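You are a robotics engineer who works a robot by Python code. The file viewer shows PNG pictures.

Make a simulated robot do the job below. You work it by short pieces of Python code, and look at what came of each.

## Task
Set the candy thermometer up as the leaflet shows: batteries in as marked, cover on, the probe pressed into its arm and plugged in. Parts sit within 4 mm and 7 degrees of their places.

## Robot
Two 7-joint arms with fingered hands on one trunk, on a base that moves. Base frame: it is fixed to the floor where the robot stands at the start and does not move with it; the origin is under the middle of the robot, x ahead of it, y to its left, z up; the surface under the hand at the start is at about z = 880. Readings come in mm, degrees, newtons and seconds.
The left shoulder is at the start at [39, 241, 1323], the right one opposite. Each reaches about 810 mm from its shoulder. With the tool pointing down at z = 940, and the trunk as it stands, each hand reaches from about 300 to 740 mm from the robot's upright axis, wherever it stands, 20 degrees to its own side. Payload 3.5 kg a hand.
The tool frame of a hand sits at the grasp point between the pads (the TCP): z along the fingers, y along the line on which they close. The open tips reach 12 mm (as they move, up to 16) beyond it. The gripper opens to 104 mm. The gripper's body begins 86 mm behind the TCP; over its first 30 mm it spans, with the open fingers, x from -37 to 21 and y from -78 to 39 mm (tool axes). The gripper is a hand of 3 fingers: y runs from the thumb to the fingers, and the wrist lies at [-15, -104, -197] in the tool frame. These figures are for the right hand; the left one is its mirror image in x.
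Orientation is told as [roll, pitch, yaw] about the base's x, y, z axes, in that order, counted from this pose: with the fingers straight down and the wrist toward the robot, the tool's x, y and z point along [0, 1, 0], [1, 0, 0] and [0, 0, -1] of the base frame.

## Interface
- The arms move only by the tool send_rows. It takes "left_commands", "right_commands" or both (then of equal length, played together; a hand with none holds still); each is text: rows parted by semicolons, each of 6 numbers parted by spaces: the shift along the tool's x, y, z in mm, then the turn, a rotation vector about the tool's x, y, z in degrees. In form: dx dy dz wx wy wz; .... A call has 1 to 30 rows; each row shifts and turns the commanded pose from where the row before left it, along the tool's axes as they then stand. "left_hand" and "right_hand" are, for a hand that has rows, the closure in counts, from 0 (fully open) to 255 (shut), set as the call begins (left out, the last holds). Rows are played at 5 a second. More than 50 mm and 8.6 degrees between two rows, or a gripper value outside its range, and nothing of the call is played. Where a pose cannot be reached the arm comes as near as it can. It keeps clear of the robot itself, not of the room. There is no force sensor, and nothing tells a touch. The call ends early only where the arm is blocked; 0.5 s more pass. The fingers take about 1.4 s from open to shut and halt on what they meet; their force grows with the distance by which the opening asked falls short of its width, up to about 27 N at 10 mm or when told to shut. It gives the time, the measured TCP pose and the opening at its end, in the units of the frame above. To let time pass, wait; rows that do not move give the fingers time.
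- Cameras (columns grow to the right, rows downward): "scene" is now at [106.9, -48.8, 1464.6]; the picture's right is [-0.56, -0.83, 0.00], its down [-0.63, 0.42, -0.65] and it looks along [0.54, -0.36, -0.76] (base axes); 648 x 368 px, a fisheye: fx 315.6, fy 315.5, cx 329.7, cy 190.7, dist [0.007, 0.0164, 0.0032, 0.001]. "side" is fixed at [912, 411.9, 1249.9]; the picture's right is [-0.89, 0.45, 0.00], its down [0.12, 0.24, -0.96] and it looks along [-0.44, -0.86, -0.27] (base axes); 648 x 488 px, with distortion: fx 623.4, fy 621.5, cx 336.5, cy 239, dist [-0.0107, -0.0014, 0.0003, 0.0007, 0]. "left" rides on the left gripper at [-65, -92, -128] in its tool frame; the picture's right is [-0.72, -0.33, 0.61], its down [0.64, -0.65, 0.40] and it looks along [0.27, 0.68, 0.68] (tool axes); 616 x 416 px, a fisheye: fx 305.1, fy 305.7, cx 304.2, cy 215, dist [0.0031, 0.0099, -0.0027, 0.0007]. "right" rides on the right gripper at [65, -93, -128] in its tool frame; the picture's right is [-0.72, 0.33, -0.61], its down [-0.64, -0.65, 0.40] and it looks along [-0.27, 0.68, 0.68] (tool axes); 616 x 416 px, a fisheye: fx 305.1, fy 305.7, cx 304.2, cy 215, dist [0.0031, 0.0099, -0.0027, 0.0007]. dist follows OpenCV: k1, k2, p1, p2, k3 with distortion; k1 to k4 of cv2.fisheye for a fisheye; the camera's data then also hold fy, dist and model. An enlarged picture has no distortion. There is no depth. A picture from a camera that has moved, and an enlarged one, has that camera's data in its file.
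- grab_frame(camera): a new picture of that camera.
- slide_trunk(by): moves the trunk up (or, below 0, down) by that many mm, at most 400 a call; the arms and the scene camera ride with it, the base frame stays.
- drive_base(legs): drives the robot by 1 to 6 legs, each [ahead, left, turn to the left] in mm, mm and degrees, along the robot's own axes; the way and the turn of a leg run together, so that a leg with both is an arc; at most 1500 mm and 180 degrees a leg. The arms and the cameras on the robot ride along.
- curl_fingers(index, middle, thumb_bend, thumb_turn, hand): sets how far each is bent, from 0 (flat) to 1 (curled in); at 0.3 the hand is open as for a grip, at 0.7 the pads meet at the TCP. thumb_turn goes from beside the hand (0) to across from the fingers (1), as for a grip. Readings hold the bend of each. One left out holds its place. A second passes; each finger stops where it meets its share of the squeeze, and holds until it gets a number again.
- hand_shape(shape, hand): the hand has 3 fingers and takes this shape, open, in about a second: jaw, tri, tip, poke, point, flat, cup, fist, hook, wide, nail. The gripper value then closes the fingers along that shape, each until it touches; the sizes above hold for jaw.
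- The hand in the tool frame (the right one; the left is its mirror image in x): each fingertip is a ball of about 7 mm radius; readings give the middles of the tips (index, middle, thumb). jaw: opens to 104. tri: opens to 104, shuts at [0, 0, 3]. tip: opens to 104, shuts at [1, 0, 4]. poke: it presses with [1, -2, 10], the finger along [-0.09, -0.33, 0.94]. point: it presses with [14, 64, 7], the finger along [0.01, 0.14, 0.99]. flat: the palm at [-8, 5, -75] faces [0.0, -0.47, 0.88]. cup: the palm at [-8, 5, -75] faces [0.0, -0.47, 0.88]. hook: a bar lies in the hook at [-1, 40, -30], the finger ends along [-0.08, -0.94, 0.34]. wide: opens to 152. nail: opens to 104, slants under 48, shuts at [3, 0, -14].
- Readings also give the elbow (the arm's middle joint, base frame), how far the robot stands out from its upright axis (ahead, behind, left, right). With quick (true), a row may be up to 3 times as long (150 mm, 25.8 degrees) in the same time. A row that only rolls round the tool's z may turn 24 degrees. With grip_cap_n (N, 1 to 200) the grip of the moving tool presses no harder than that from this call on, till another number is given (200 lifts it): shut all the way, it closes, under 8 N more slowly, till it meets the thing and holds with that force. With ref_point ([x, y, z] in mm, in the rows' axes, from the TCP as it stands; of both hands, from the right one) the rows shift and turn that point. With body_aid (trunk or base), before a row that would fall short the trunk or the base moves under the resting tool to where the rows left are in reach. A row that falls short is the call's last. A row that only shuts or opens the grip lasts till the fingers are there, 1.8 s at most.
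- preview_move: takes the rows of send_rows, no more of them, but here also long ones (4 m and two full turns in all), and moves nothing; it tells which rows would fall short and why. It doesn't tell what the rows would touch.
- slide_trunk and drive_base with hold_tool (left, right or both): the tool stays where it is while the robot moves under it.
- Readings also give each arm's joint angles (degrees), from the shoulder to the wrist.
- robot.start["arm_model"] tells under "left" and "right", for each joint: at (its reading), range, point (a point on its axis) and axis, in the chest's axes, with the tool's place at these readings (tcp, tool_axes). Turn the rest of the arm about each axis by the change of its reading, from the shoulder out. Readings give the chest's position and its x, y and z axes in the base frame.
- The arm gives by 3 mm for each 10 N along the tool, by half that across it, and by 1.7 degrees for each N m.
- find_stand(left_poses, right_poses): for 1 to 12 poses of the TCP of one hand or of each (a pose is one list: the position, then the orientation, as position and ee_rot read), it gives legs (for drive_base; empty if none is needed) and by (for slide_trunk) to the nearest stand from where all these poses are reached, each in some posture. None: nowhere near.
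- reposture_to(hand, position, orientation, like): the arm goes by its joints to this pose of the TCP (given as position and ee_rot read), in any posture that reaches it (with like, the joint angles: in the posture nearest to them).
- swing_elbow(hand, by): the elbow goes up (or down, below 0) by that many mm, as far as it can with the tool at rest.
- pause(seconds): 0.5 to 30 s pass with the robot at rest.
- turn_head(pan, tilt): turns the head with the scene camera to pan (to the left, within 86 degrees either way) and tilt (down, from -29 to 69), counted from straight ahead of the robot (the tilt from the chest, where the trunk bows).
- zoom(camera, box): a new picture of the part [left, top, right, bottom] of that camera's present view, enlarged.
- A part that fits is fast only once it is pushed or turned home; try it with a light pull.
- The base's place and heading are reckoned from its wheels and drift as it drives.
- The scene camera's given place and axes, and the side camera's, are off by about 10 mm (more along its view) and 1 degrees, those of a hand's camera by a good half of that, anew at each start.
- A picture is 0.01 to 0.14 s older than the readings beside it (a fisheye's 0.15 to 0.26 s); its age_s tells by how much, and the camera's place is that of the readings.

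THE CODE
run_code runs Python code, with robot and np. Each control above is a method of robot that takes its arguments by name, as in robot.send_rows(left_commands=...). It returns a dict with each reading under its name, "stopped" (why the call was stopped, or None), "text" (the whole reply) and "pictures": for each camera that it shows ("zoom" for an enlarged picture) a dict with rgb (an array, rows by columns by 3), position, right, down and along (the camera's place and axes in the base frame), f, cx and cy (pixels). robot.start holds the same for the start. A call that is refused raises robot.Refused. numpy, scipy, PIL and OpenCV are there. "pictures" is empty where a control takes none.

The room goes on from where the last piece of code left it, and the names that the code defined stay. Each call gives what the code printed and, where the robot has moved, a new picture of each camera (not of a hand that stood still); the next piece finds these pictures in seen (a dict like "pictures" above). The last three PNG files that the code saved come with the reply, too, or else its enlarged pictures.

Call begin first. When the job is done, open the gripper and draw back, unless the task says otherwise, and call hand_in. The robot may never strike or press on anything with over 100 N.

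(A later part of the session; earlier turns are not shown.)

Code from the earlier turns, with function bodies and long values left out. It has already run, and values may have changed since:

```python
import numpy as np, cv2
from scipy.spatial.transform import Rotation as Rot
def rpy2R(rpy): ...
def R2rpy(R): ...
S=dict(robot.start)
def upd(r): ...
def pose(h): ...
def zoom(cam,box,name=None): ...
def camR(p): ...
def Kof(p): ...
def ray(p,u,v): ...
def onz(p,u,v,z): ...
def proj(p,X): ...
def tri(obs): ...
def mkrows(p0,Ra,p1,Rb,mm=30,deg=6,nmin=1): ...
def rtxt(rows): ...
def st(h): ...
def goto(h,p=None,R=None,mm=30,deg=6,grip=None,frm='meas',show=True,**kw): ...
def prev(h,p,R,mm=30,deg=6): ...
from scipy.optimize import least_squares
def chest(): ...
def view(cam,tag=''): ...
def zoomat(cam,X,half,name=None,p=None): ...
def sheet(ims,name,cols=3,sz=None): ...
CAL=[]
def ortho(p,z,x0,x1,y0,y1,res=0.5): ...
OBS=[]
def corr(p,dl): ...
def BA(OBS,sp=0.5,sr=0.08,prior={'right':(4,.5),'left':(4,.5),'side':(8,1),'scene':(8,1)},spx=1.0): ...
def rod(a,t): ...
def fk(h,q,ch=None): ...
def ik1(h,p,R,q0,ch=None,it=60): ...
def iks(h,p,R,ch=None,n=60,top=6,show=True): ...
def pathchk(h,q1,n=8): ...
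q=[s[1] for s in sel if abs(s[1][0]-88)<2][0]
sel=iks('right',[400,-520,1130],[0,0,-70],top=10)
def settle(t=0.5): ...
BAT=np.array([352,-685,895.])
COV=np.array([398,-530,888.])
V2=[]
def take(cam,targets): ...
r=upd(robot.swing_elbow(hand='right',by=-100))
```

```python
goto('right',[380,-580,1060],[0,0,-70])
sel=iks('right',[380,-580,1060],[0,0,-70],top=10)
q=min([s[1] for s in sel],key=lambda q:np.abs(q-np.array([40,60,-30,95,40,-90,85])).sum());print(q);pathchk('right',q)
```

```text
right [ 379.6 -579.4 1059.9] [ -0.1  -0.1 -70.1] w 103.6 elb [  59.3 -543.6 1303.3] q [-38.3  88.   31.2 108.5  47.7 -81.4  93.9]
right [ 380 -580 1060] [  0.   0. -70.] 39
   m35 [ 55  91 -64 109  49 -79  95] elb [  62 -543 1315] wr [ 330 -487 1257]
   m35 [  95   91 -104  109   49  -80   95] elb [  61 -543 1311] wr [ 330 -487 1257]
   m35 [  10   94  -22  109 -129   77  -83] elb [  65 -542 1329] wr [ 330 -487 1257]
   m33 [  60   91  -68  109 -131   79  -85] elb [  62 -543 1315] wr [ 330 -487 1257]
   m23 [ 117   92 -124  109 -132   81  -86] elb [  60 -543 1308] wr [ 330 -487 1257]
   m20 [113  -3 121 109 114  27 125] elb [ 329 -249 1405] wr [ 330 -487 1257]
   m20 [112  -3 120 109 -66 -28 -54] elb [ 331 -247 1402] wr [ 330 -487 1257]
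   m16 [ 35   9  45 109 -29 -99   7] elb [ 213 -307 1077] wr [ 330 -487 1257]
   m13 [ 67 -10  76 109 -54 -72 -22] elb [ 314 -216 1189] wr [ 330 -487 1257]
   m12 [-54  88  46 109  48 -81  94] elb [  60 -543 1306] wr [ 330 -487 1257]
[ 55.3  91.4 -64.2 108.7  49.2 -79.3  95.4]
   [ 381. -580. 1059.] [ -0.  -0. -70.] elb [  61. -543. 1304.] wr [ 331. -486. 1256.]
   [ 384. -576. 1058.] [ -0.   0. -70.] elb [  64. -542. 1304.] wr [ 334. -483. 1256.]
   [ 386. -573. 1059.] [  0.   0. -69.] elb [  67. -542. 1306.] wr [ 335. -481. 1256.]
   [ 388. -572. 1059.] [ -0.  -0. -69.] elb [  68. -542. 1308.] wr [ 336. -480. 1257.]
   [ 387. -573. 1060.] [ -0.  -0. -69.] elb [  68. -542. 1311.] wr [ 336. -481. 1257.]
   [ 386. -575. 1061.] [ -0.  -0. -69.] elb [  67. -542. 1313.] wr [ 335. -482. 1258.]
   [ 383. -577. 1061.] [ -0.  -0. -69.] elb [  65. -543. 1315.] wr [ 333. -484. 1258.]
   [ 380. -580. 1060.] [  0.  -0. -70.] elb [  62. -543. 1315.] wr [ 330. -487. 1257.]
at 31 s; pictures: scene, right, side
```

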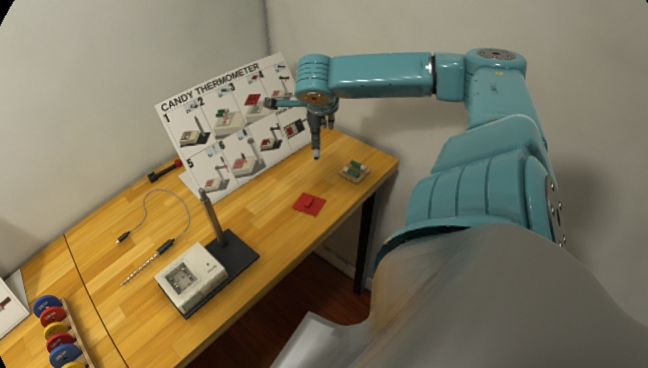

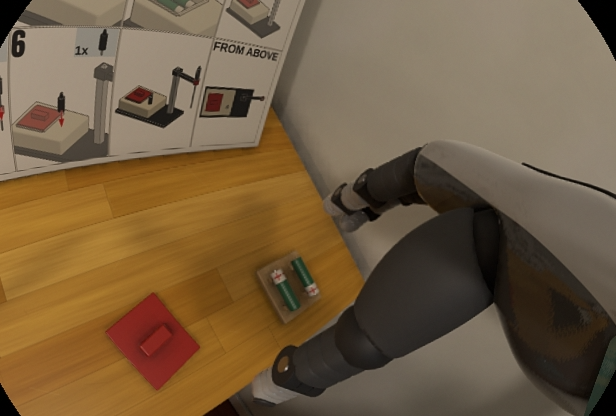

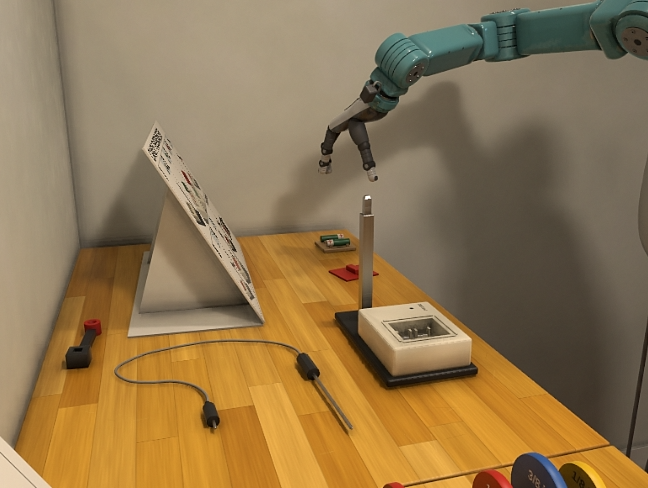

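```python
q=ik1('right',np.array([380,-580,1060.]),rpy2R([0,0,-70]),[50,75,-50,109,40,-88,88]);print(q)
r=upd(robot.reposture_to(hand='right',position=[380,-580,1060],orientation=[0,0,-70],like=[float(x) for x in q]));st('right')
r=upd(robot.swing_elbow(hand='right',by=-60));st('right');settle()
V2.append(take('right',[(BAT,55),(COV,70)]))
```

```text
[ 40.8  91.7 -50.1 108.7  49.5 -79.   95.7]
right [ 378.8 -580.1 1060.5] [ -0.2  -0.2 -69.8] w 103.6 elb [  61.7 -543.2 1314.9] q [-67.2  88.8  58.1 108.4  48.  -79.5  94.8]
right [ 379.1 -579.  1059.4] [ -0.3   0.2 -69.9] w 103.6 elb [  55.8 -535.3 1255.1] q [ -7.6  76.4   8.5 108.   39.8 -88.9  85.2]
at 36 s; pictures: scene, side, 090_zoom.png, 091_zoom.png
```

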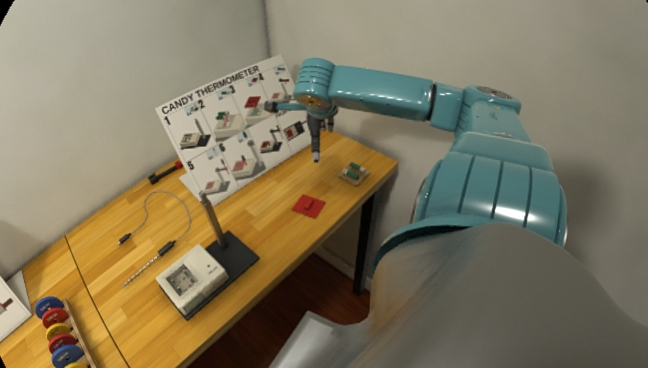

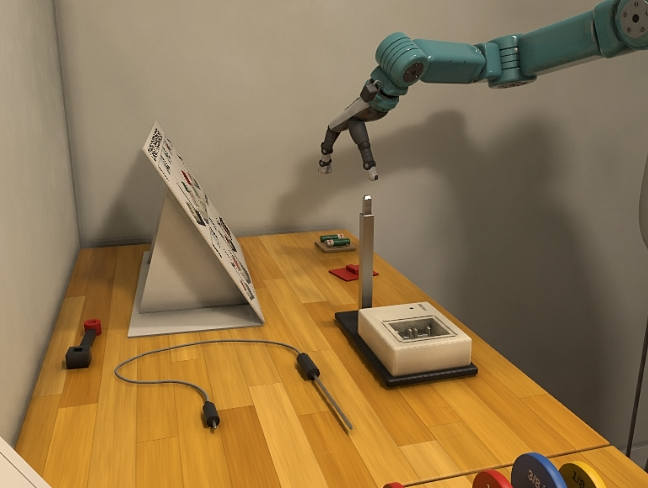

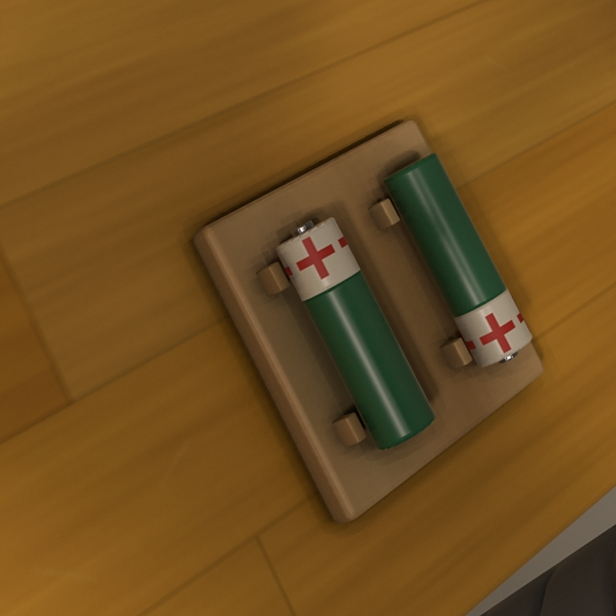

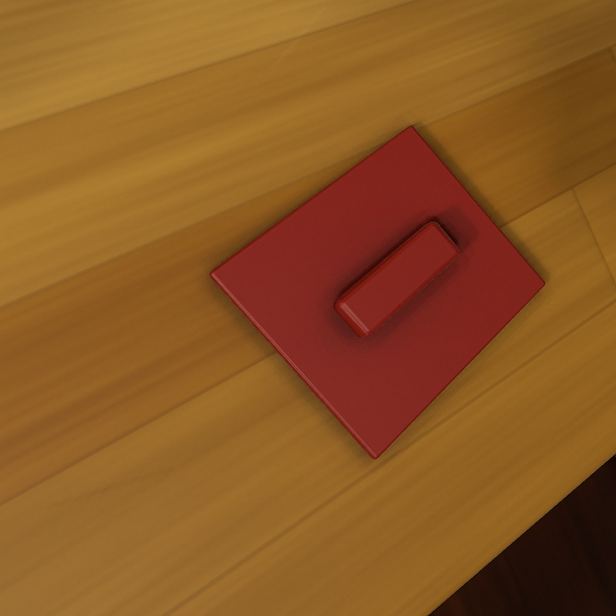

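```python
r=upd(robot.swing_elbow(hand='right',by=-60));st('right')
goto('right',[380,-620,1020],[0,0,-10]);settle()
V2.append(take('right',[(BAT,55),(COV,70)]))
goto('right',[350,-650,1000],[0,0,-110]);settle()
V2.append(take('right',[(BAT,65),(COV,70)]))
sheet(V2[3]['z']+V2[4]['z'],'b',2)
```

```text
right [ 380.1 -579.9 1060.2] [  0.2   0.2 -70. ] w 103.6 elb [  56.1 -514.6 1199.7] q [ -1.2  64.9  12.1 107.9  31.2 -96.2  74.9]
right [ 378.8 -620.2 1021. ] [-0.3  0.1 -9.6] w 103.6 elb [  14.1 -518.1 1205.8] q [-20.5  63.5  32.3  88.4  69.2 -58.5  -6.7]
right [ 350.4 -649.   998.5] [  -0.1    0.2 -110.2] w 103.6 elb [ 106.1 -484.3 1153.7] q [  14.7   53.2    5.4   83.4   13.4 -106.5   91.9]
not in view right 140.3686369020612 438.67918472855916
at 45 s; pictures: scene, right, side, b.png
```

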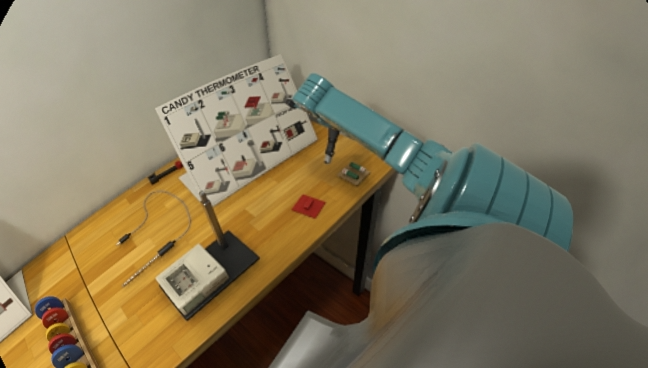

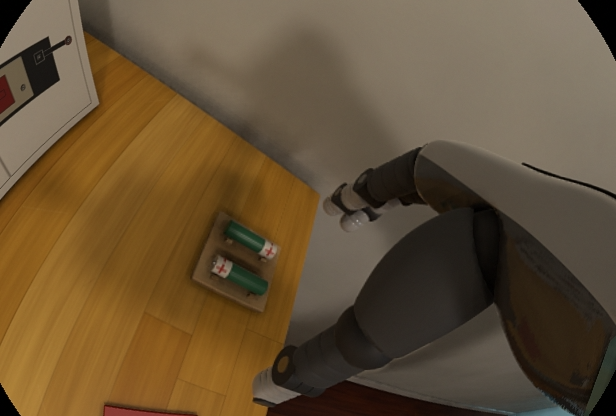

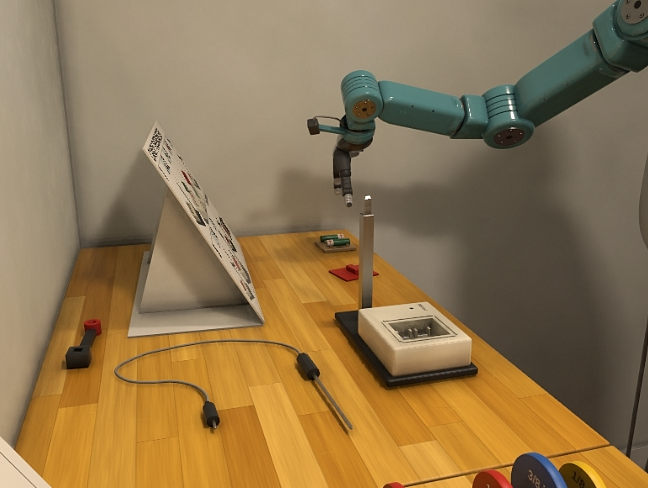

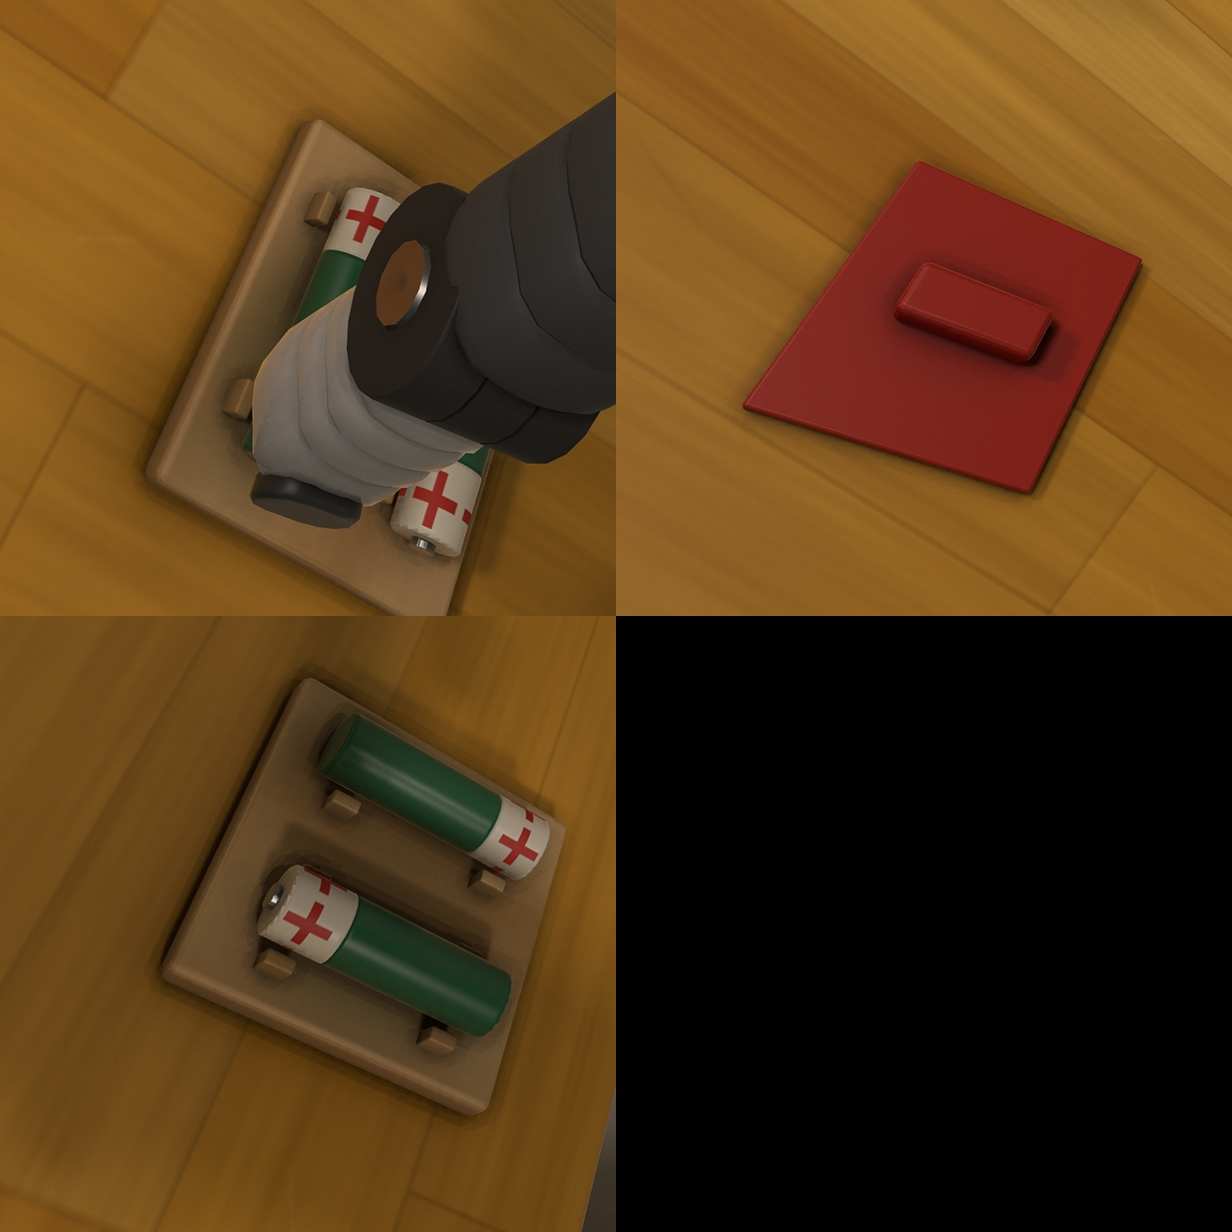

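```python
def add(vid,cam,pic,d,m=616):
    for n,uv in d.items(): OBS.append((vid,cam,pic,n,uv[0]%m,uv[1]%m))
OBS=[o for o in OBS if o[3] not in('A','C')]
add(10,'right',V2[0]['z'][0],dict(b1=(312,266),b2=(489,340),J1=(80,405),J2=(257,537)))
add(10,'right',V2[0]['z'][1],dict(c1=(996,131),c2=(1147,315),c3=(976,497),c4=(799,292)))
add(11,'right',V2[1]['z'][0],dict(b1=(307,899),b2=(517,909),J1=(83,1143),J2=(329,1211)))
add(11,'right',V2[1]['z'][1],dict(c1=(974,788),c2=(1180,889),c3=(1064,1138),c4=(792,1047)))
add(12,'right',V2[2]['z'][0],dict(b1=(315,258),b2=(497,333),J1=(72,402),J2=(258,536)))
add(12,'right',V2[2]['z'][1],dict(c1=(412,127),c2=(544,283),c3=(375,457),c4=(212,274)))
add(13,'right',V2[3]['z'][0],dict(b1=(367,219),b2=(436,500),J1=(106,98),J2=(83,387)))
add(13,'right',V2[3]['z'][1],dict(c4=(920,163),c1=(1140,259),c2=(1031,489),c3=(745,406)))
add(14,'right',V2[4]['z'][0],dict(b1=(307,924),b2=(517,847),J2=(410,1192)))
DL,DV,PT=BA(OBS,sp=0.6,sr=0.15)
for k in DV:print(k,np.round(DV[k],2).tolist())
for k in PT:print(k,PT[k])
```

```text
rms 0.6969182182797113
right [-3.09, -3.25, 6.45, -0.08, -0.48, -0.26] +- [1.34, 1.26, 1.95, 0.2, 0.19, 0.26]
0 [0.0, 0.02, -0.19, 0.37, -0.03, 0.01]
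1 [-0.07, 0.41, 0.05, -0.2, -0.01, -0.02]
10 [0.33, 0.04, 0.11, -0.1, 0.1, 0.0]
11 [-0.11, 0.12, -0.77, 0.02, -0.02, 0.02]
12 [0.08, 0.13, -0.22, -0.08, 0.01, -0.06]
13 [-0.21, -0.05, 0.63, 0.07, 0.02, 0.04]
14 [0.09, -0.28, 0.4, 0.1, 0.02, -0.02]
2 [-0.02, -0.15, -0.23, 0.13, -0.15, -0.19]
3 [-0.06, -0.05, -0.3, -0.27, 0.18, 0.65]
4 [0.1, -0.23, 0.28, -0.04, 0.03, 0.13]
5 [-0.2, -0.02, 0.33, 0.03, -0.2, -0.34]
B [ 526.8 -158.1  931.2]
D [ 456.1 -200.   931.7]
J1 [ 372.6 -624.6  884. ]
J2 [ 325.8 -640.7  885.3]
K1 [ 711.9 -179.   885.2]
K2 [ 701.4 -219.9  884.3]
K3 [ 663.5 -214.7  884.9]
K4 [ 837.6 -161.9  887.7]
b1 [ 365.7 -678.3  905. ]
b2 [ 324.5 -708.9  904.9]
c1 [ 428.2 -556.4  888.1]
c2 [ 360.  -562.4  887.8]
c3 [ 354.3 -501.9  886.5]
c4 [ 423.1 -495.8  886.9]
mf [ 505.2 -173.9  911.8]
mn [ 479.8 -169.5  911.5]
pf [ 503.5 -187.6  911.4]
plugtip [ 763.8 -141.5  893.2]
pn [ 478.2 -183.   910.9]
ptip [641.4 -75.3 891.8]
sock [ 461.9 -239.5  932.1]
at 45 s; pictures: none, as the robot has not moved
```

```python
goto('right',[400,-560,1130],[0,0,-60]);goto('right',[480,-330,1150],[0,0,-27])
def grip(h,c,n=1,**kw):
    return upd(robot.send_rows(**{h+'_commands':'; '.join(['0 0 0 0 0 0']*n),h+'_hand':int(c)},**kw))
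def shape(h,s): return upd(robot.hand_shape(shape=s,hand=h))
ims=[];ims2=[];FT=[]
for s,c in[('jaw',200),('tri',220),('tip',220),('nail',200)]:
    shape('right',s);grip('right',c);settle()
    print(s,c,S['right_gripper_width'],S['right_fingertips'],S['right_bend'])
    P_=pose('right')[0]
    ims.append(zoomat('side',P_+[0,0,25],45));ims2.append(zoomat('right',P_,70));FT.append((s,S['right_fingertips'],ims[-1],ims2[-1]))
sheet(ims,'a',2);sheet(ims2,'b',2)
```

```text
right [ 399.6 -561.8 1129.2] [ -0.3  -0.3 -59.7] w 103.6 elb [  83.9 -513.3 1208. ] q [  11.    64.2   12.4  110.6   34.2 -103.1   61.3]
right [ 483.1 -328.9 1151. ] [  0.3   0.  -27.2] w 103.6 elb [ 205.5 -460.2 1204.6] q [  50.6   49.5  -30.3  118.    37.5 -108.5   60.2]
jaw 200 23.0 [[6.4, 18.2, 4.6], [-11.0, 18.1, 4.9], [-0.1, -18.1, 2.7]] [0.62, 0.62, 0.61, 1.0]
tri 220 13.9 [[8.5, 14.2, 4.0], [-9.1, 13.5, 4.3], [0.4, -14.9, 3.0]] [0.65, 0.65, 0.65, 1.0]
tip 220 13.5 [[0.4, 12.9, 3.9], [-9.2, -3.2, -46.5], [-0.2, -14.8, 3.2]] [0.65, 0.93, 0.65, 1.0]
nail 200 23.2 [[2.6, 18.7, -14.3], [-8.4, -3.8, -46.6], [2.4, -18.6, -15.1]] [0.72, 0.93, 0.5, 1.0]
at 63 s; pictures: scene, right, side, a.png, b.png
```

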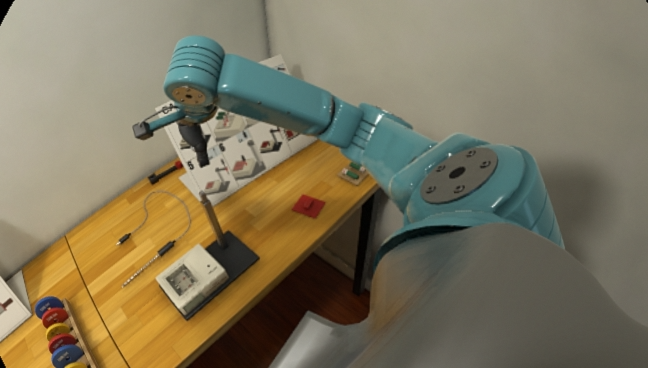

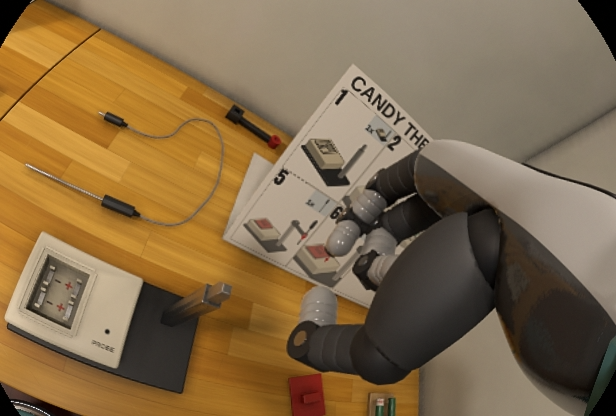

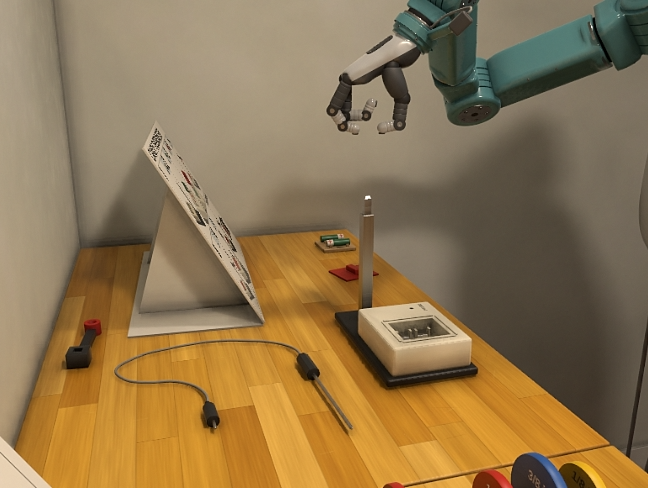

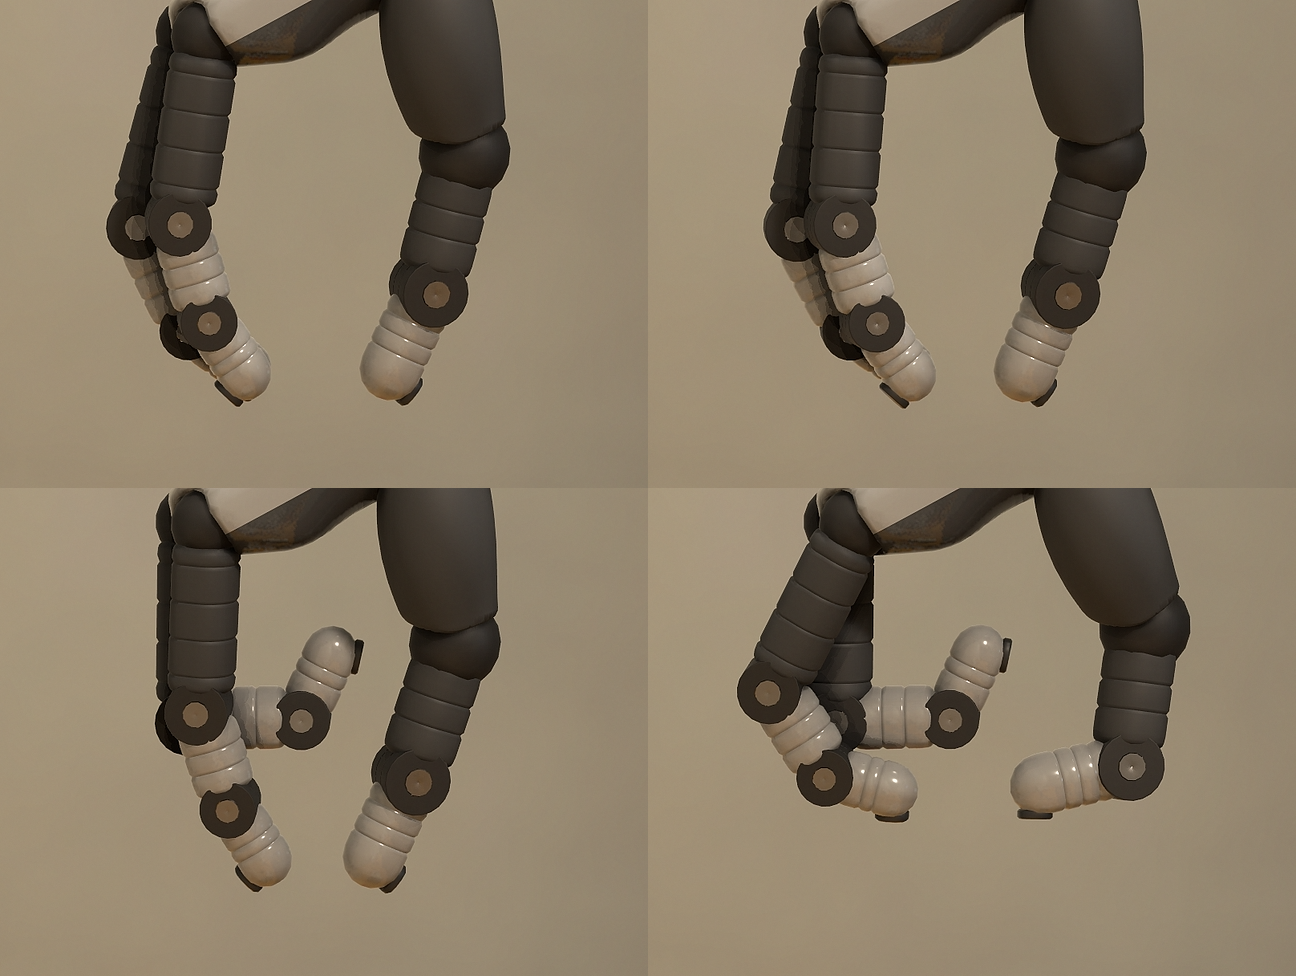

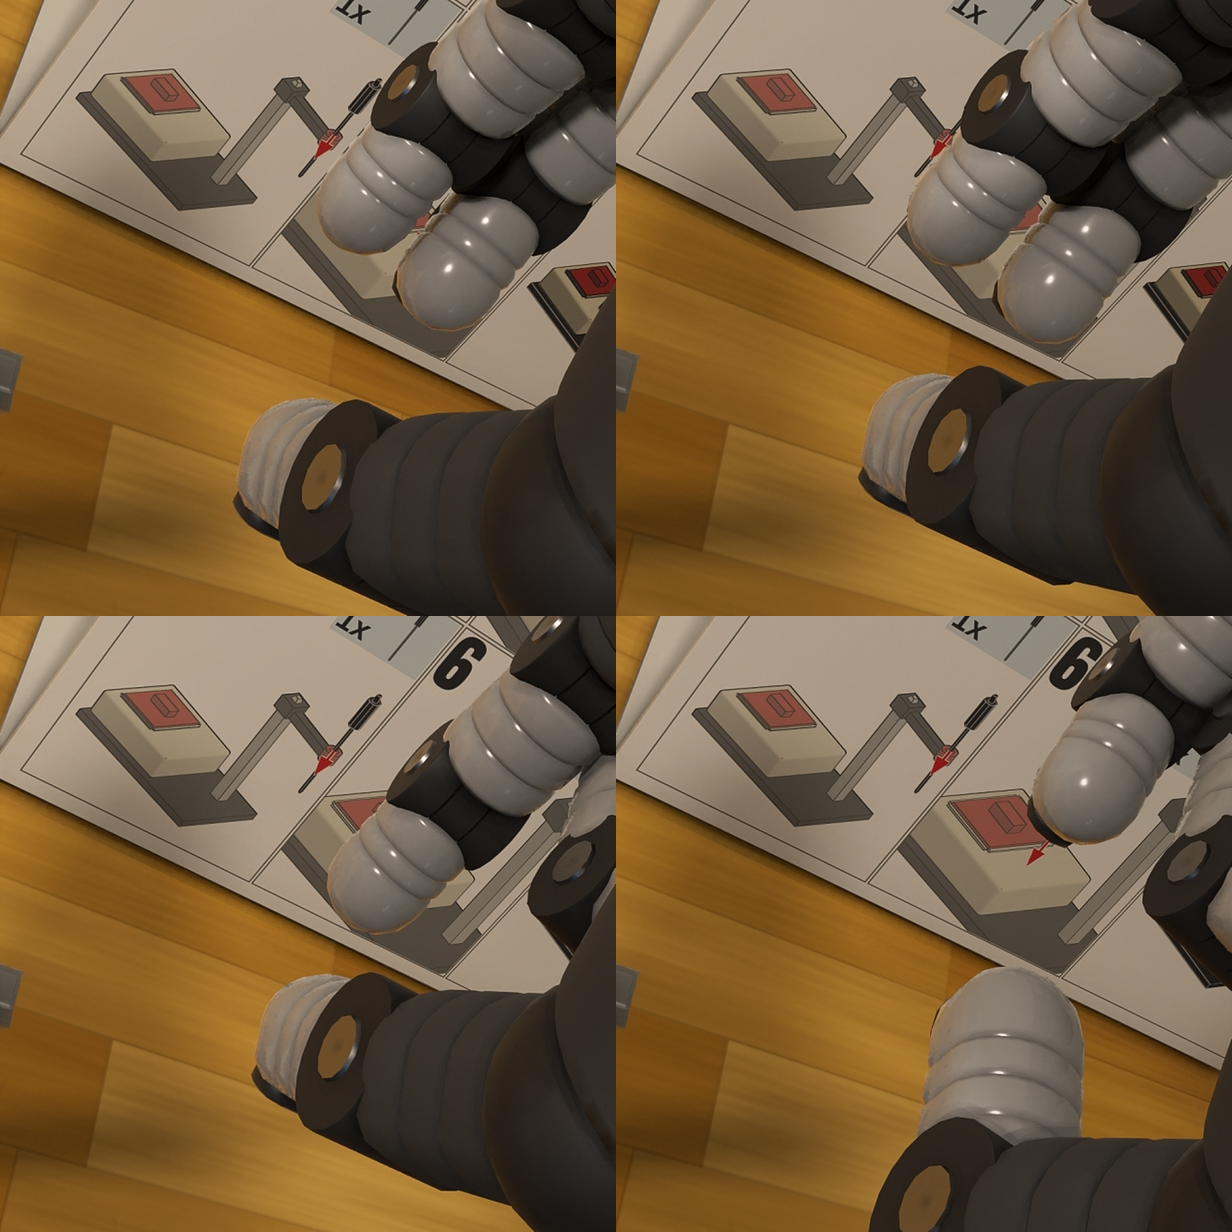

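```python
def cal(p,cam=None):
    cam=cam or p['cam'];return corr(p,DL[cam]) if cam in DL else p
def circ(im,p,X,r,col=(0,255,0)):
    uv=proj(p,X)[0];d=np.linalg.norm(X-p['position']);t=np.cross(X-p['position'],[0.3,0.2,1]);t/=np.linalg.norm(t);b=np.cross(X-p['position'],t)/d
    a=np.linspace(0,2*np.pi,40);pts=proj(p,X+r*(np.outer(np.cos(a),t)+np.outer(np.sin(a),b)))
    cv2.polylines(im,[np.round(pts*8).astype(np.int32)],True,col,1,cv2.LINE_AA,3)
out=[]
for s,ft,zs,zr in FT:
    im=zr['rgb'].copy();P_,R_=zr['pose']
    for f in ft:
        circ(im,cal(zr),P_+R_@f,7);circ(im,zr,P_+R_@f,7,(255,0,0))
    out.append(im)
sheet(out,'a',2)
print(R_.T@(zr['position']-P_))
```

```text
[  64.1  -93.6 -128.4]
at 63 s; pictures: a.png
```

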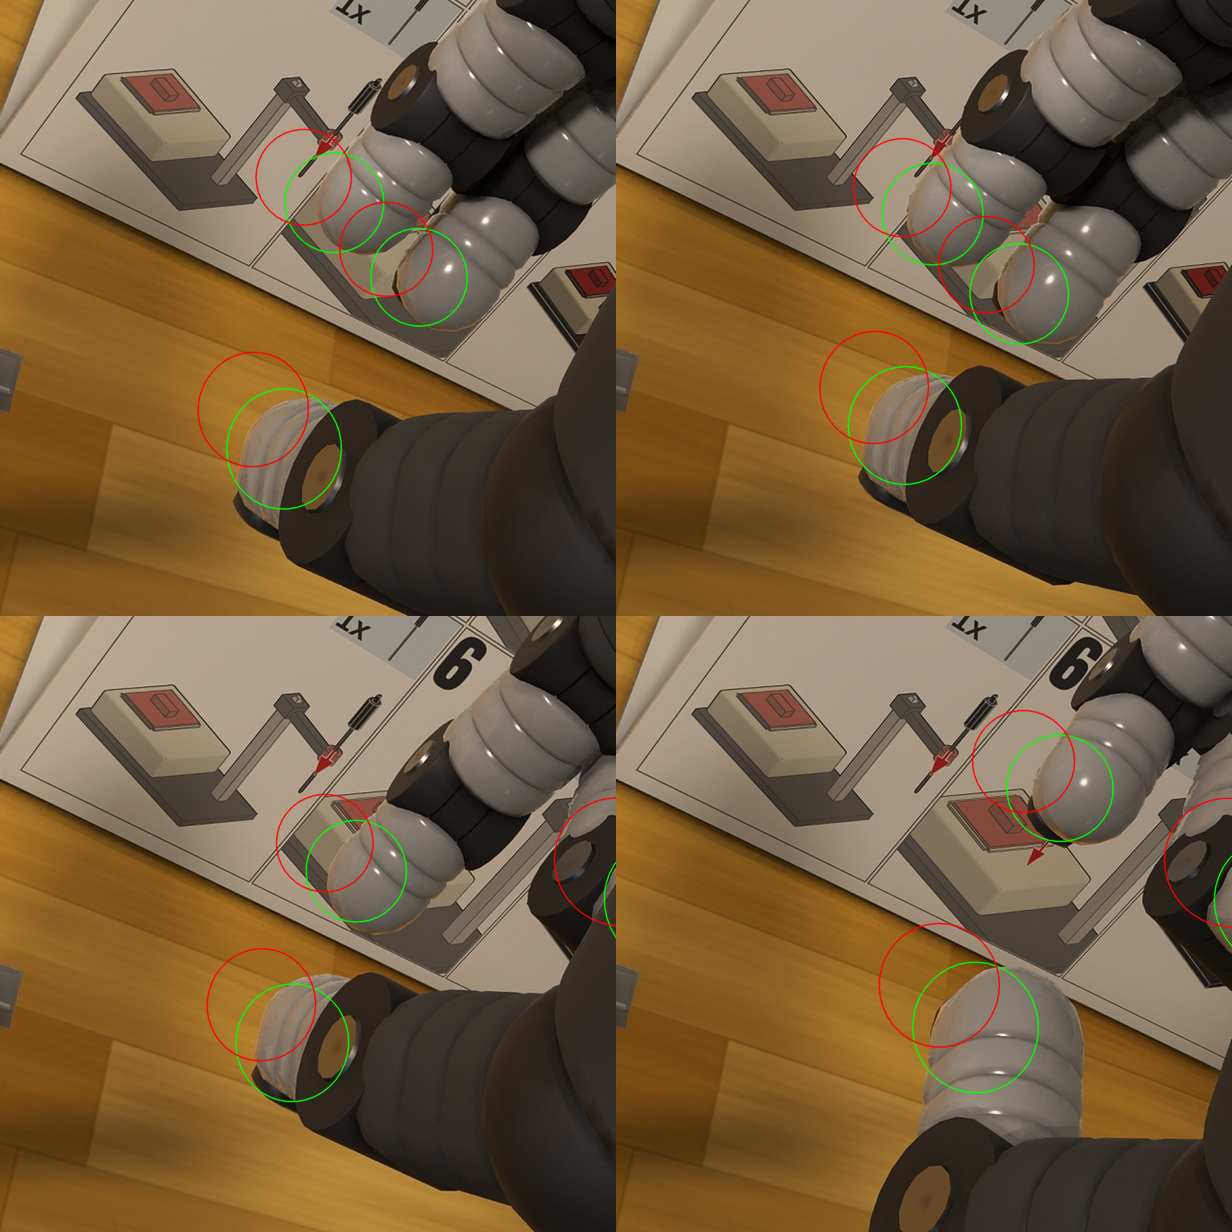

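```python
L=[(d['p'],d['pose']) for d in V2]+[(f[3],f[3]['pose']) for f in FT]+[(d['p'],d['pose']) for d in CAL]
for p,(P_,R_) in L: print(np.round(R_.T@(p['position']-P_),1),np.round(Rot.from_matrix(R_.T@camR(p)).as_rotvec(degrees=True),2).tolist())
```

```text
[  66.3  -93.2 -127.1] [-39.02, 47.8, 134.28]
[  63.6  -92.4 -126.7] [-38.79, 48.06, 134.44]
[  65.3  -92.2 -128. ] [-39.07, 47.88, 134.42]
[  65.6  -93.4 -127.9] [-38.82, 47.89, 134.39]
[  63.6  -93.  -129.2] [-38.83, 47.87, 134.23]
[  64.   -93.7 -128.4] [-38.76, 48.05, 134.48]
[  64.1  -93.6 -128.4] [-38.76, 48.05, 134.48]
[  64.   -93.7 -128.3] [-38.76, 48.04, 134.48]
[  64.1  -93.6 -128.4] [-38.76, 48.05, 134.48]
[  64.9  -92.6 -128.9] [-38.94, 47.75, 134.48]
[  65.5  -95.3 -127. ] [-38.92, 47.93, 134.32]
[  64.3  -93.2 -128.2] [-38.79, 47.9, 134.37]
[  66.5  -92.8 -128.1] [-38.86, 47.84, 134.37]
[  65.   -92.  -125.7] [-38.71, 48.09, 134.33]
[  65.9  -92.3 -129.5] [-38.81, 47.67, 134.33]
at 63 s; pictures: none, as the robot has not moved
```

```python
Ls=L[:6]+L[9:]
MP={'right':np.mean([R_.T@(p['position']-P_) for p,(P_,R_) in Ls],0)}
MR={'right':Rot.from_matrix([R_.T@camR(p) for p,(P_,R_) in Ls]).mean().as_matrix()}
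print(MP,np.round(MR['right'].T,4).tolist())
def setcam(p,P_,R_,h):
    q=dict(p);q['position']=P_+R_@MP[h];q['right'],q['down'],q['along']=(R_@MR[h]).T;return q
def toolof(p,h):
    R_=camR(p)@MR[h].T;u,_,vt=np.linalg.svd(R_);R_=u@vt;return np.array(p['position'])-R_@MP[h],R_
TIPOBS=[('right',FT[0][3],FT[0][1][0],371,203),('right',FT[0][3],FT[0][1][1],449,279),('right',FT[1][3],FT[1][1][0],342,214),('right',FT[1][3],FT[1][1][1],436,292),('right',FT[2][3],FT[2][1][0],380,267),('right',FT[3][3],FT[3][1][0],472,172)]
def BA(OBS,sp=0.5,sr=0.08,prior={'right':(5,.5),'left':(5,.5),'side':(8,1),'scene':(8,1)},spx=1.0,tips=(),stip=6,loose=()):
    cams=sorted({o[1] for o in OBS});vs=sorted({o[0] for o in OBS},key=str);pn=sorted({o[3] for o in OBS})
    X0=np.array([tri([(o[2],o[4],o[5]) for o in OBS if o[3]==n])[0] for n in pn])
    nc,nv=len(cams),len(vs)
    def un(x): return x[:6*nc].reshape(-1,6),x[6*nc:6*(nc+nv)].reshape(-1,6),x[6*(nc+nv):].reshape(-1,3)
    grp={}
    for o in OBS: grp.setdefault((o[0],o[1],id(o[2])),[]).append(o)
    tp=[(h,setcam(p,np.zeros(3),np.eye(3),h),X,u,v) for h,p,X,u,v in tips]
    sv=np.array([np.array([sp,sp,sp,sr,sr,sr])*(3 if v in loose else 1) for v in vs])
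    def f(x):
        c,v,X=un(x);res=[]
        for (vi,cm,_),os in grp.items():
            q=corr(os[0][2],c[cams.index(cm)]+v[vs.index(vi)])
            res.append(((proj(q,X[[pn.index(o[3]) for o in os]])-np.array([o[4:6] for o in os]))/spx).ravel())
        for h,p,Xt,u,v_ in tp: res.append((proj(corr(p,c[cams.index(h)]),Xt)[0]-[u,v_])/stip)
        res.append((v/sv).ravel())
        for i,cm in enumerate(cams): res.append(c[i]/np.repeat(prior[cm],3))
        return np.concatenate(res)
    s=least_squares(f,np.r_[np.zeros(6*(nc+nv)),X0.ravel()],loss='soft_l1',f_scale=2)
    c,v,X=un(s.x);cov=np.linalg.inv(s.jac.T@s.jac);sd=un(np.sqrt(np.diag(cov)))
    print('cost %.1f'%s.cost,'rms %.2f'%np.sqrt(np.mean(s.fun[:2*len(OBS)]**2)),'tips',np.round(s.fun[2*len(OBS):2*len(OBS)+2*len(tp)]*stip))
    for i,cm in enumerate(cams):print(cm,np.round(c[i],2).tolist(),'+-',np.round(sd[0][i],2).tolist())
    return dict(zip(cams,c)),dict(zip(vs,v)),dict(zip(pn,X))
DL,DV,PT=BA(OBS,sp=0.5,sr=0.08,tips=TIPOBS,loose=range(6))
for k in DV:print(k,np.round(DV[k],2).tolist())
cache={}
def viapose(p):
    if id(p) not in cache: cache[id(p)]=setcam(p,*p['pose'],'right')
    return cache[id(p)]
_,DV2,_=BA([(o[0],o[1],viapose(o[2]))+o[3:] for o in OBS],sp=0.5,sr=0.08,tips=TIPOBS,loose=range(6))
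for k in DV2:print(k,np.round(DV2[k],2).tolist())
```

```text
{'right': array([  65.1,  -93. , -127.9])} [[-0.7191, 0.3264, -0.6135], [-0.6409, -0.6529, 0.4038], [-0.2687, 0.6835, 0.6786]]
cost 65.5 rms 0.68 tips [-10.  -0.  -3.  -0.   1.  -0.  -5.   3.   3. -10.   3.  -0.]
right [-6.77, -2.73, 10.25, -0.29, -0.27, -0.21] +- [0.67, 0.69, 1.32, 0.19, 0.19, 0.26]
0 [-0.21, 0.12, -0.63, 0.37, -0.04, 0.02]
1 [0.35, 0.64, 0.68, -0.14, 0.04, 0.02]
10 [0.29, 0.05, 0.18, -0.04, 0.05, 0.02]
11 [-0.24, 0.07, -0.91, 0.0, -0.03, 0.01]
12 [0.05, 0.31, -0.26, -0.05, -0.01, -0.04]
13 [0.02, 0.11, 0.64, 0.01, 0.02, -0.0]
14 [0.1, -0.24, 0.22, 0.04, 0.01, -0.01]
2 [0.58, -0.22, -0.51, 0.18, -0.09, -0.21]
3 [0.06, -0.79, 0.1, -0.36, 0.19, 0.73]
4 [0.31, -0.83, 0.41, -0.04, -0.06, 0.14]
5 [-0.14, 0.82, 0.06, 0.07, -0.21, -0.47]
cost 66.0 rms 0.69 tips [-10.   1.  -2.   1.   1.   1.  -4.   5.   4.  -9.   4.  -0.]
right [-6.35, -2.23, 11.75, -0.14, -0.38, -0.07] +- [0.66, 0.68, 1.27, 0.19, 0.19, 0.25]
0 [0.2, 0.18, -0.24, 0.32, 0.04, 0.06]
1 [-0.11, 1.63, -0.31, -0.18, 0.02, -0.05]
10 [0.03, 0.1, 0.0, -0.04, -0.01, -0.0]
11 [-0.46, 0.12, -0.02, 0.02, -0.05, 0.03]
12 [0.33, -0.1, -0.2, -0.02, 0.06, 0.01]
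13 [-0.03, 0.05, 0.28, 0.02, 0.0, -0.01]
14 [0.25, -0.07, -0.0, 0.01, 0.02, -0.03]
2 [0.77, -0.48, -0.59, 0.15, -0.11, -0.24]
3 [-0.18, -0.83, -0.39, -0.29, 0.25, 0.67]
4 [-0.26, -1.48, 2.3, 0.02, -0.06, 0.15]
5 [-0.18, 0.15, -0.11, 0.03, -0.24, -0.48]
at 63 s; pictures: none, as the robot has not moved
```

```python
def avgcam(p,h,ps=None):
    P_,R_=ps or p['pose'];P2,R2=toolof(p,h)
    Pm=(P_+P2)/2;Rm=Rot.from_matrix([R_,R2]).mean().as_matrix()
    q=setcam(p,Pm,Rm,h);q['tool']=(Pm,Rm);return q
def cal(p,cam=None):
    cam=cam or p['cam']
    if cam in MP and 'tool' not in p and 'pose' in p: p=avgcam(p,cam)
    return corr(p,DL[cam]) if cam in DL else p
cache={}
def viaavg(p):
    if id(p) not in cache: cache[id(p)]=avgcam(p,'right')
    return cache[id(p)]
OBS=[(o[0],o[1],viaavg(o[2]))+o[3:] for o in OBS]
DL,DV,PT=BA(OBS,sp=0.5,sr=0.08,tips=TIPOBS,loose=range(6))
shape('right','jaw');grip('right',0)
BAY=np.array([491,-179,925.])
V3=[]
goto('right',[480,-180,1150],[0,0,-10])
for p,rpy in[([490,-185,1010],[0,0,-10]),([530,-200,1020],[0,30,-10]),([500,-170,1030],[0,15,30])]:
    goto('right',p,rpy);settle(1)
    V3.append(take('right',[(BAY,70),([462,-240,932],70)]))
sheet([v['z'][0] for v in V3]+[v['z'][1] for v in V3],'a',3)
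```

```text
cost 63.8 rms 0.68 tips [-10.   0.  -2.   0.   1.   0.  -5.   4.   3. -10.   4.  -0.]
right [-6.57, -2.48, 10.98, -0.22, -0.32, -0.14] +- [0.66, 0.68, 1.28, 0.19, 0.19, 0.25]
right [ 478.5 -179.1 1149.3] [  0.    0.1 -10.1] w 102.7 elb [ 270.7 -406.8 1235.4] q [  67.3   38.4  -54.9  119.6   42.3 -106.    68.9]
right [ 491.1 -187.6 1010.9] [ -0.1   0.1 -10.1] w 102.7 elb [ 233.  -416.9 1181.3] q [ 52.6  40.5 -63.2 112.2  26.8 -87.   70.4]
right [ 530.6 -197.9 1019.9] [ 0.2 30.1 -9.8] w 102.7 elb [ 296.2 -350.8 1211.5] q [ 65.8  26.7 -57.5  71.3  55.9 -94.2  44.6]
right [ 498.4 -170.9 1029.7] [-0.3 15.1 30.2] w 102.7 elb [ 267.4 -400.1 1202. ] q [ 61.5  36.6 -59.7  95.4  58.3 -80.8  19.2]
at 74 s; pictures: scene, right, side, a.png
```

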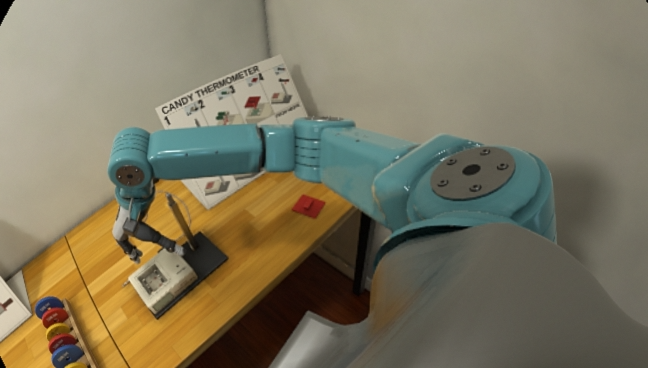

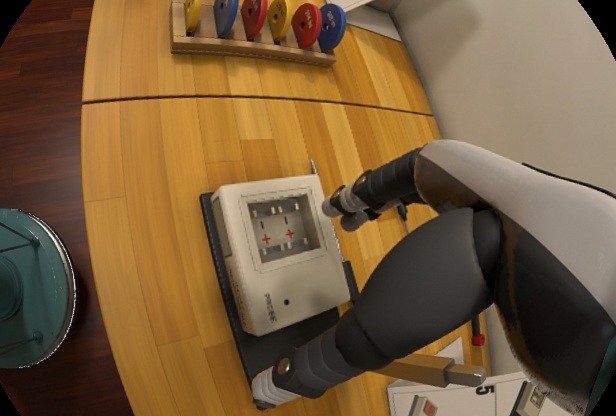

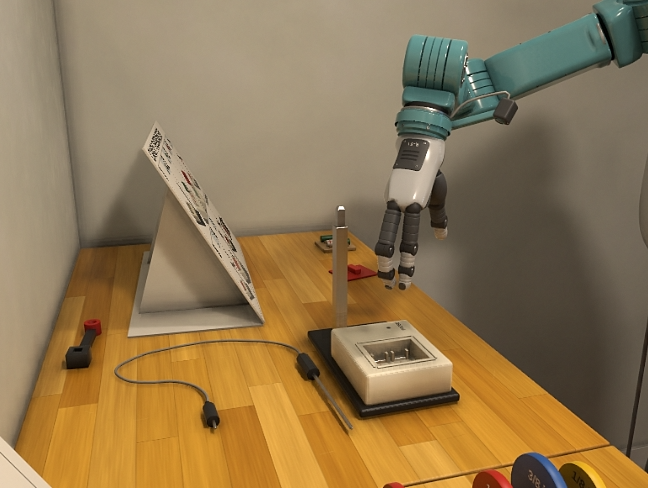

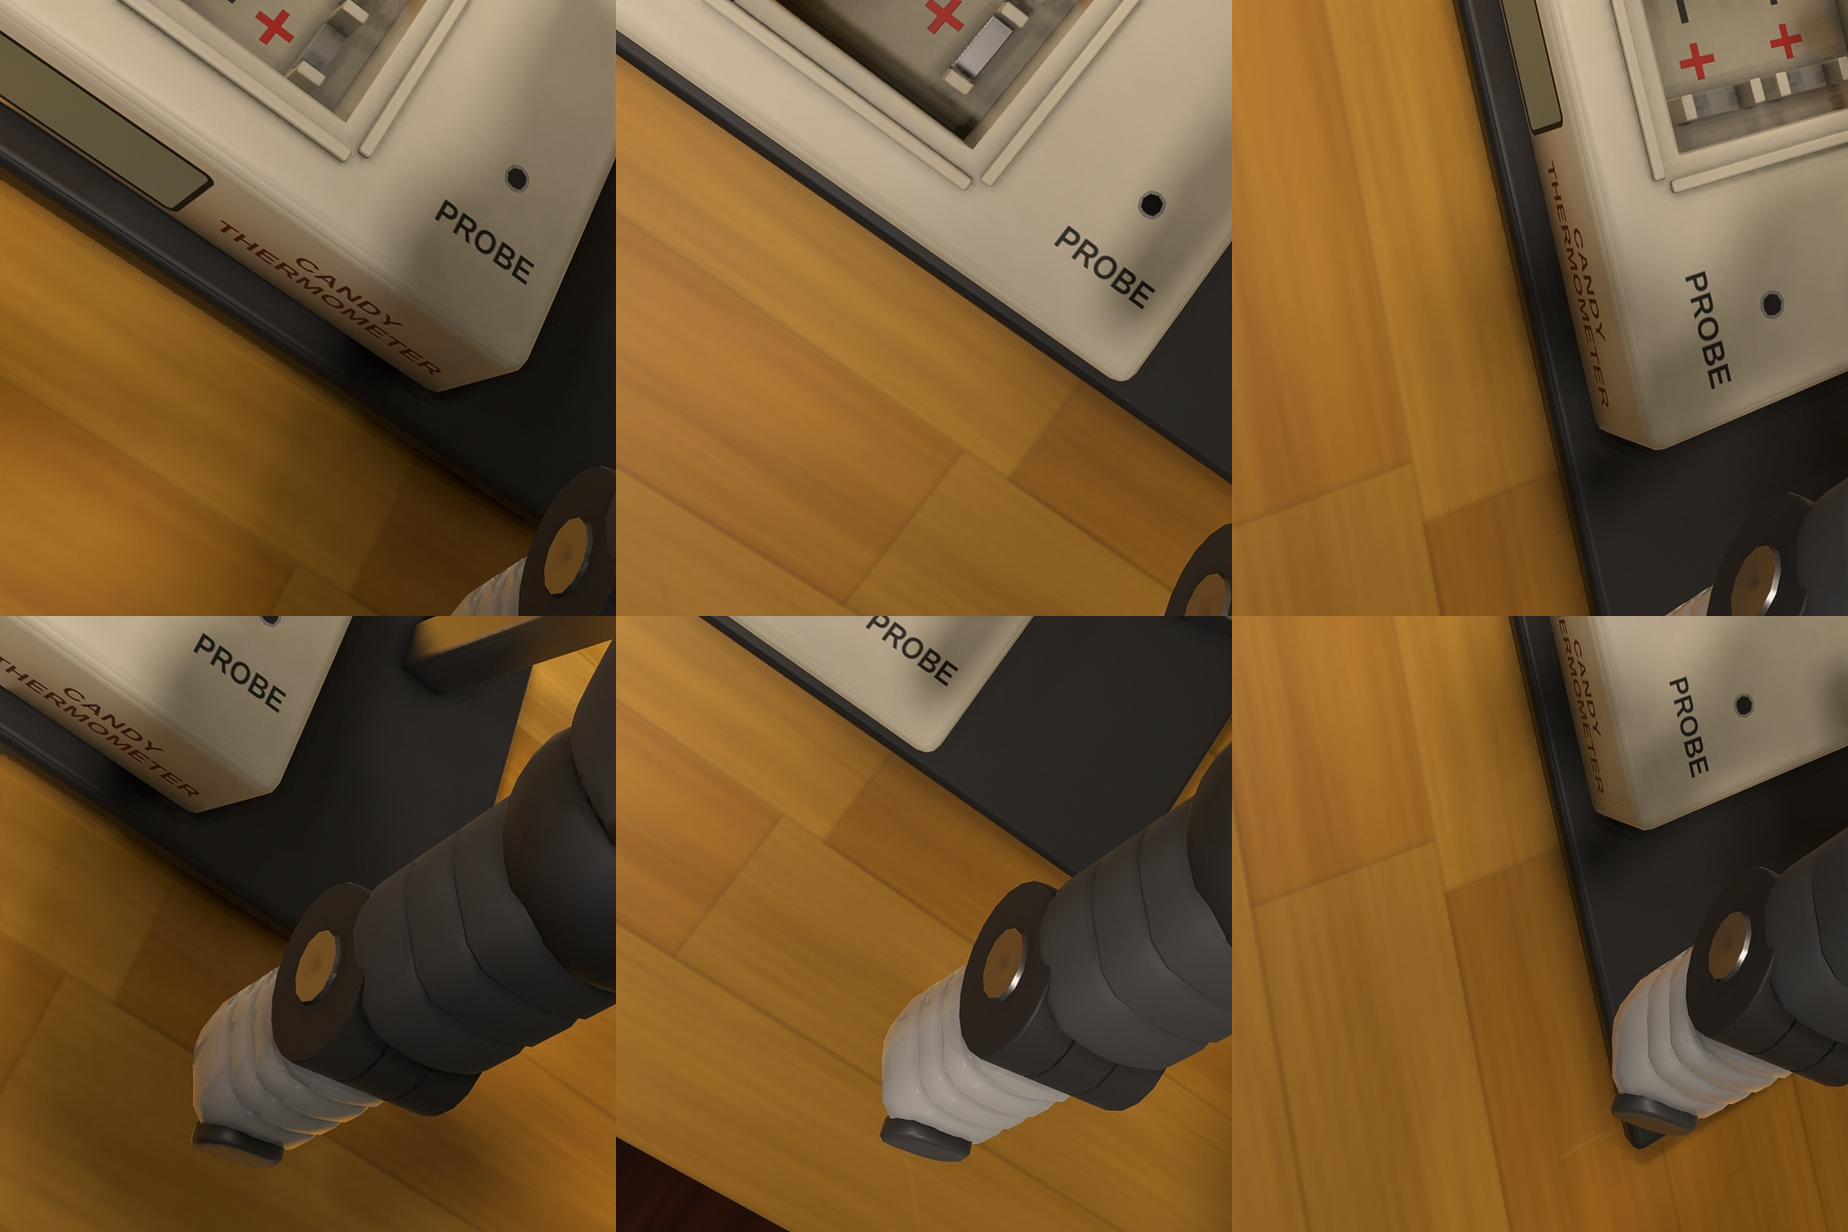

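```python
print('old',PT['sock'],PT['pn'])
s_=tri([(cal(V3[0]['z'][0]),516,178),(cal(V3[1]['z'][0]),536,204),(cal(V3[2]['z'][0]),540,304)])
n_=tri([(cal(V3[0]['z'][0]),274,27),(cal(V3[1]['z'][0]),328,15),(cal(V3[2]['z'][0]),465,61)])
print(s_,n_,s_[0]-PT['sock'],n_[0]-PT['pn'])
for v in V3: print(onz(cal(v['z'][0]),*[(516,178),(536,204),(540,304)][V3.index(v) if False else [id(x) for x in V3].index(id(v))],PT['sock'][2]))
print(S['robot x, y, heading'],S['chest position'],S['left_position'])
goto('right',[500,-150,1130],[0,10,0]);settle(1)
zoom('side',[280,190,480,440],'a')
```

```text
old [ 462.2 -239.6  929.5] [ 478.6 -183.6  908.3]
(array([ 523.7, -198.8,  930. ]), [0.7, 0.3, 0.7]) (array([ 538.7, -142.7,  909.5]), [0.8, 0.2, 0.7]) [61.5 40.8  0.6] [60.1 40.9  1.2]
[ 524.7 -198.8  929.5]
[ 523.7 -199.3  929.5]
[ 523.2 -198.9  929.5]
[-2.0, 0.3, 0.0] [19.5, -0.6, 1326.9] [449.8, 148.4, 1219.8]
right [ 500.  -149.  1130.2] [ 0.5  9.7 -0.3] w 102.7 elb [ 289.2 -382.3 1229.7] q [  69.    32.1  -55.1  104.9   50.1 -100.6   55.8]
at 76 s; pictures: scene, right, side, a.png
```

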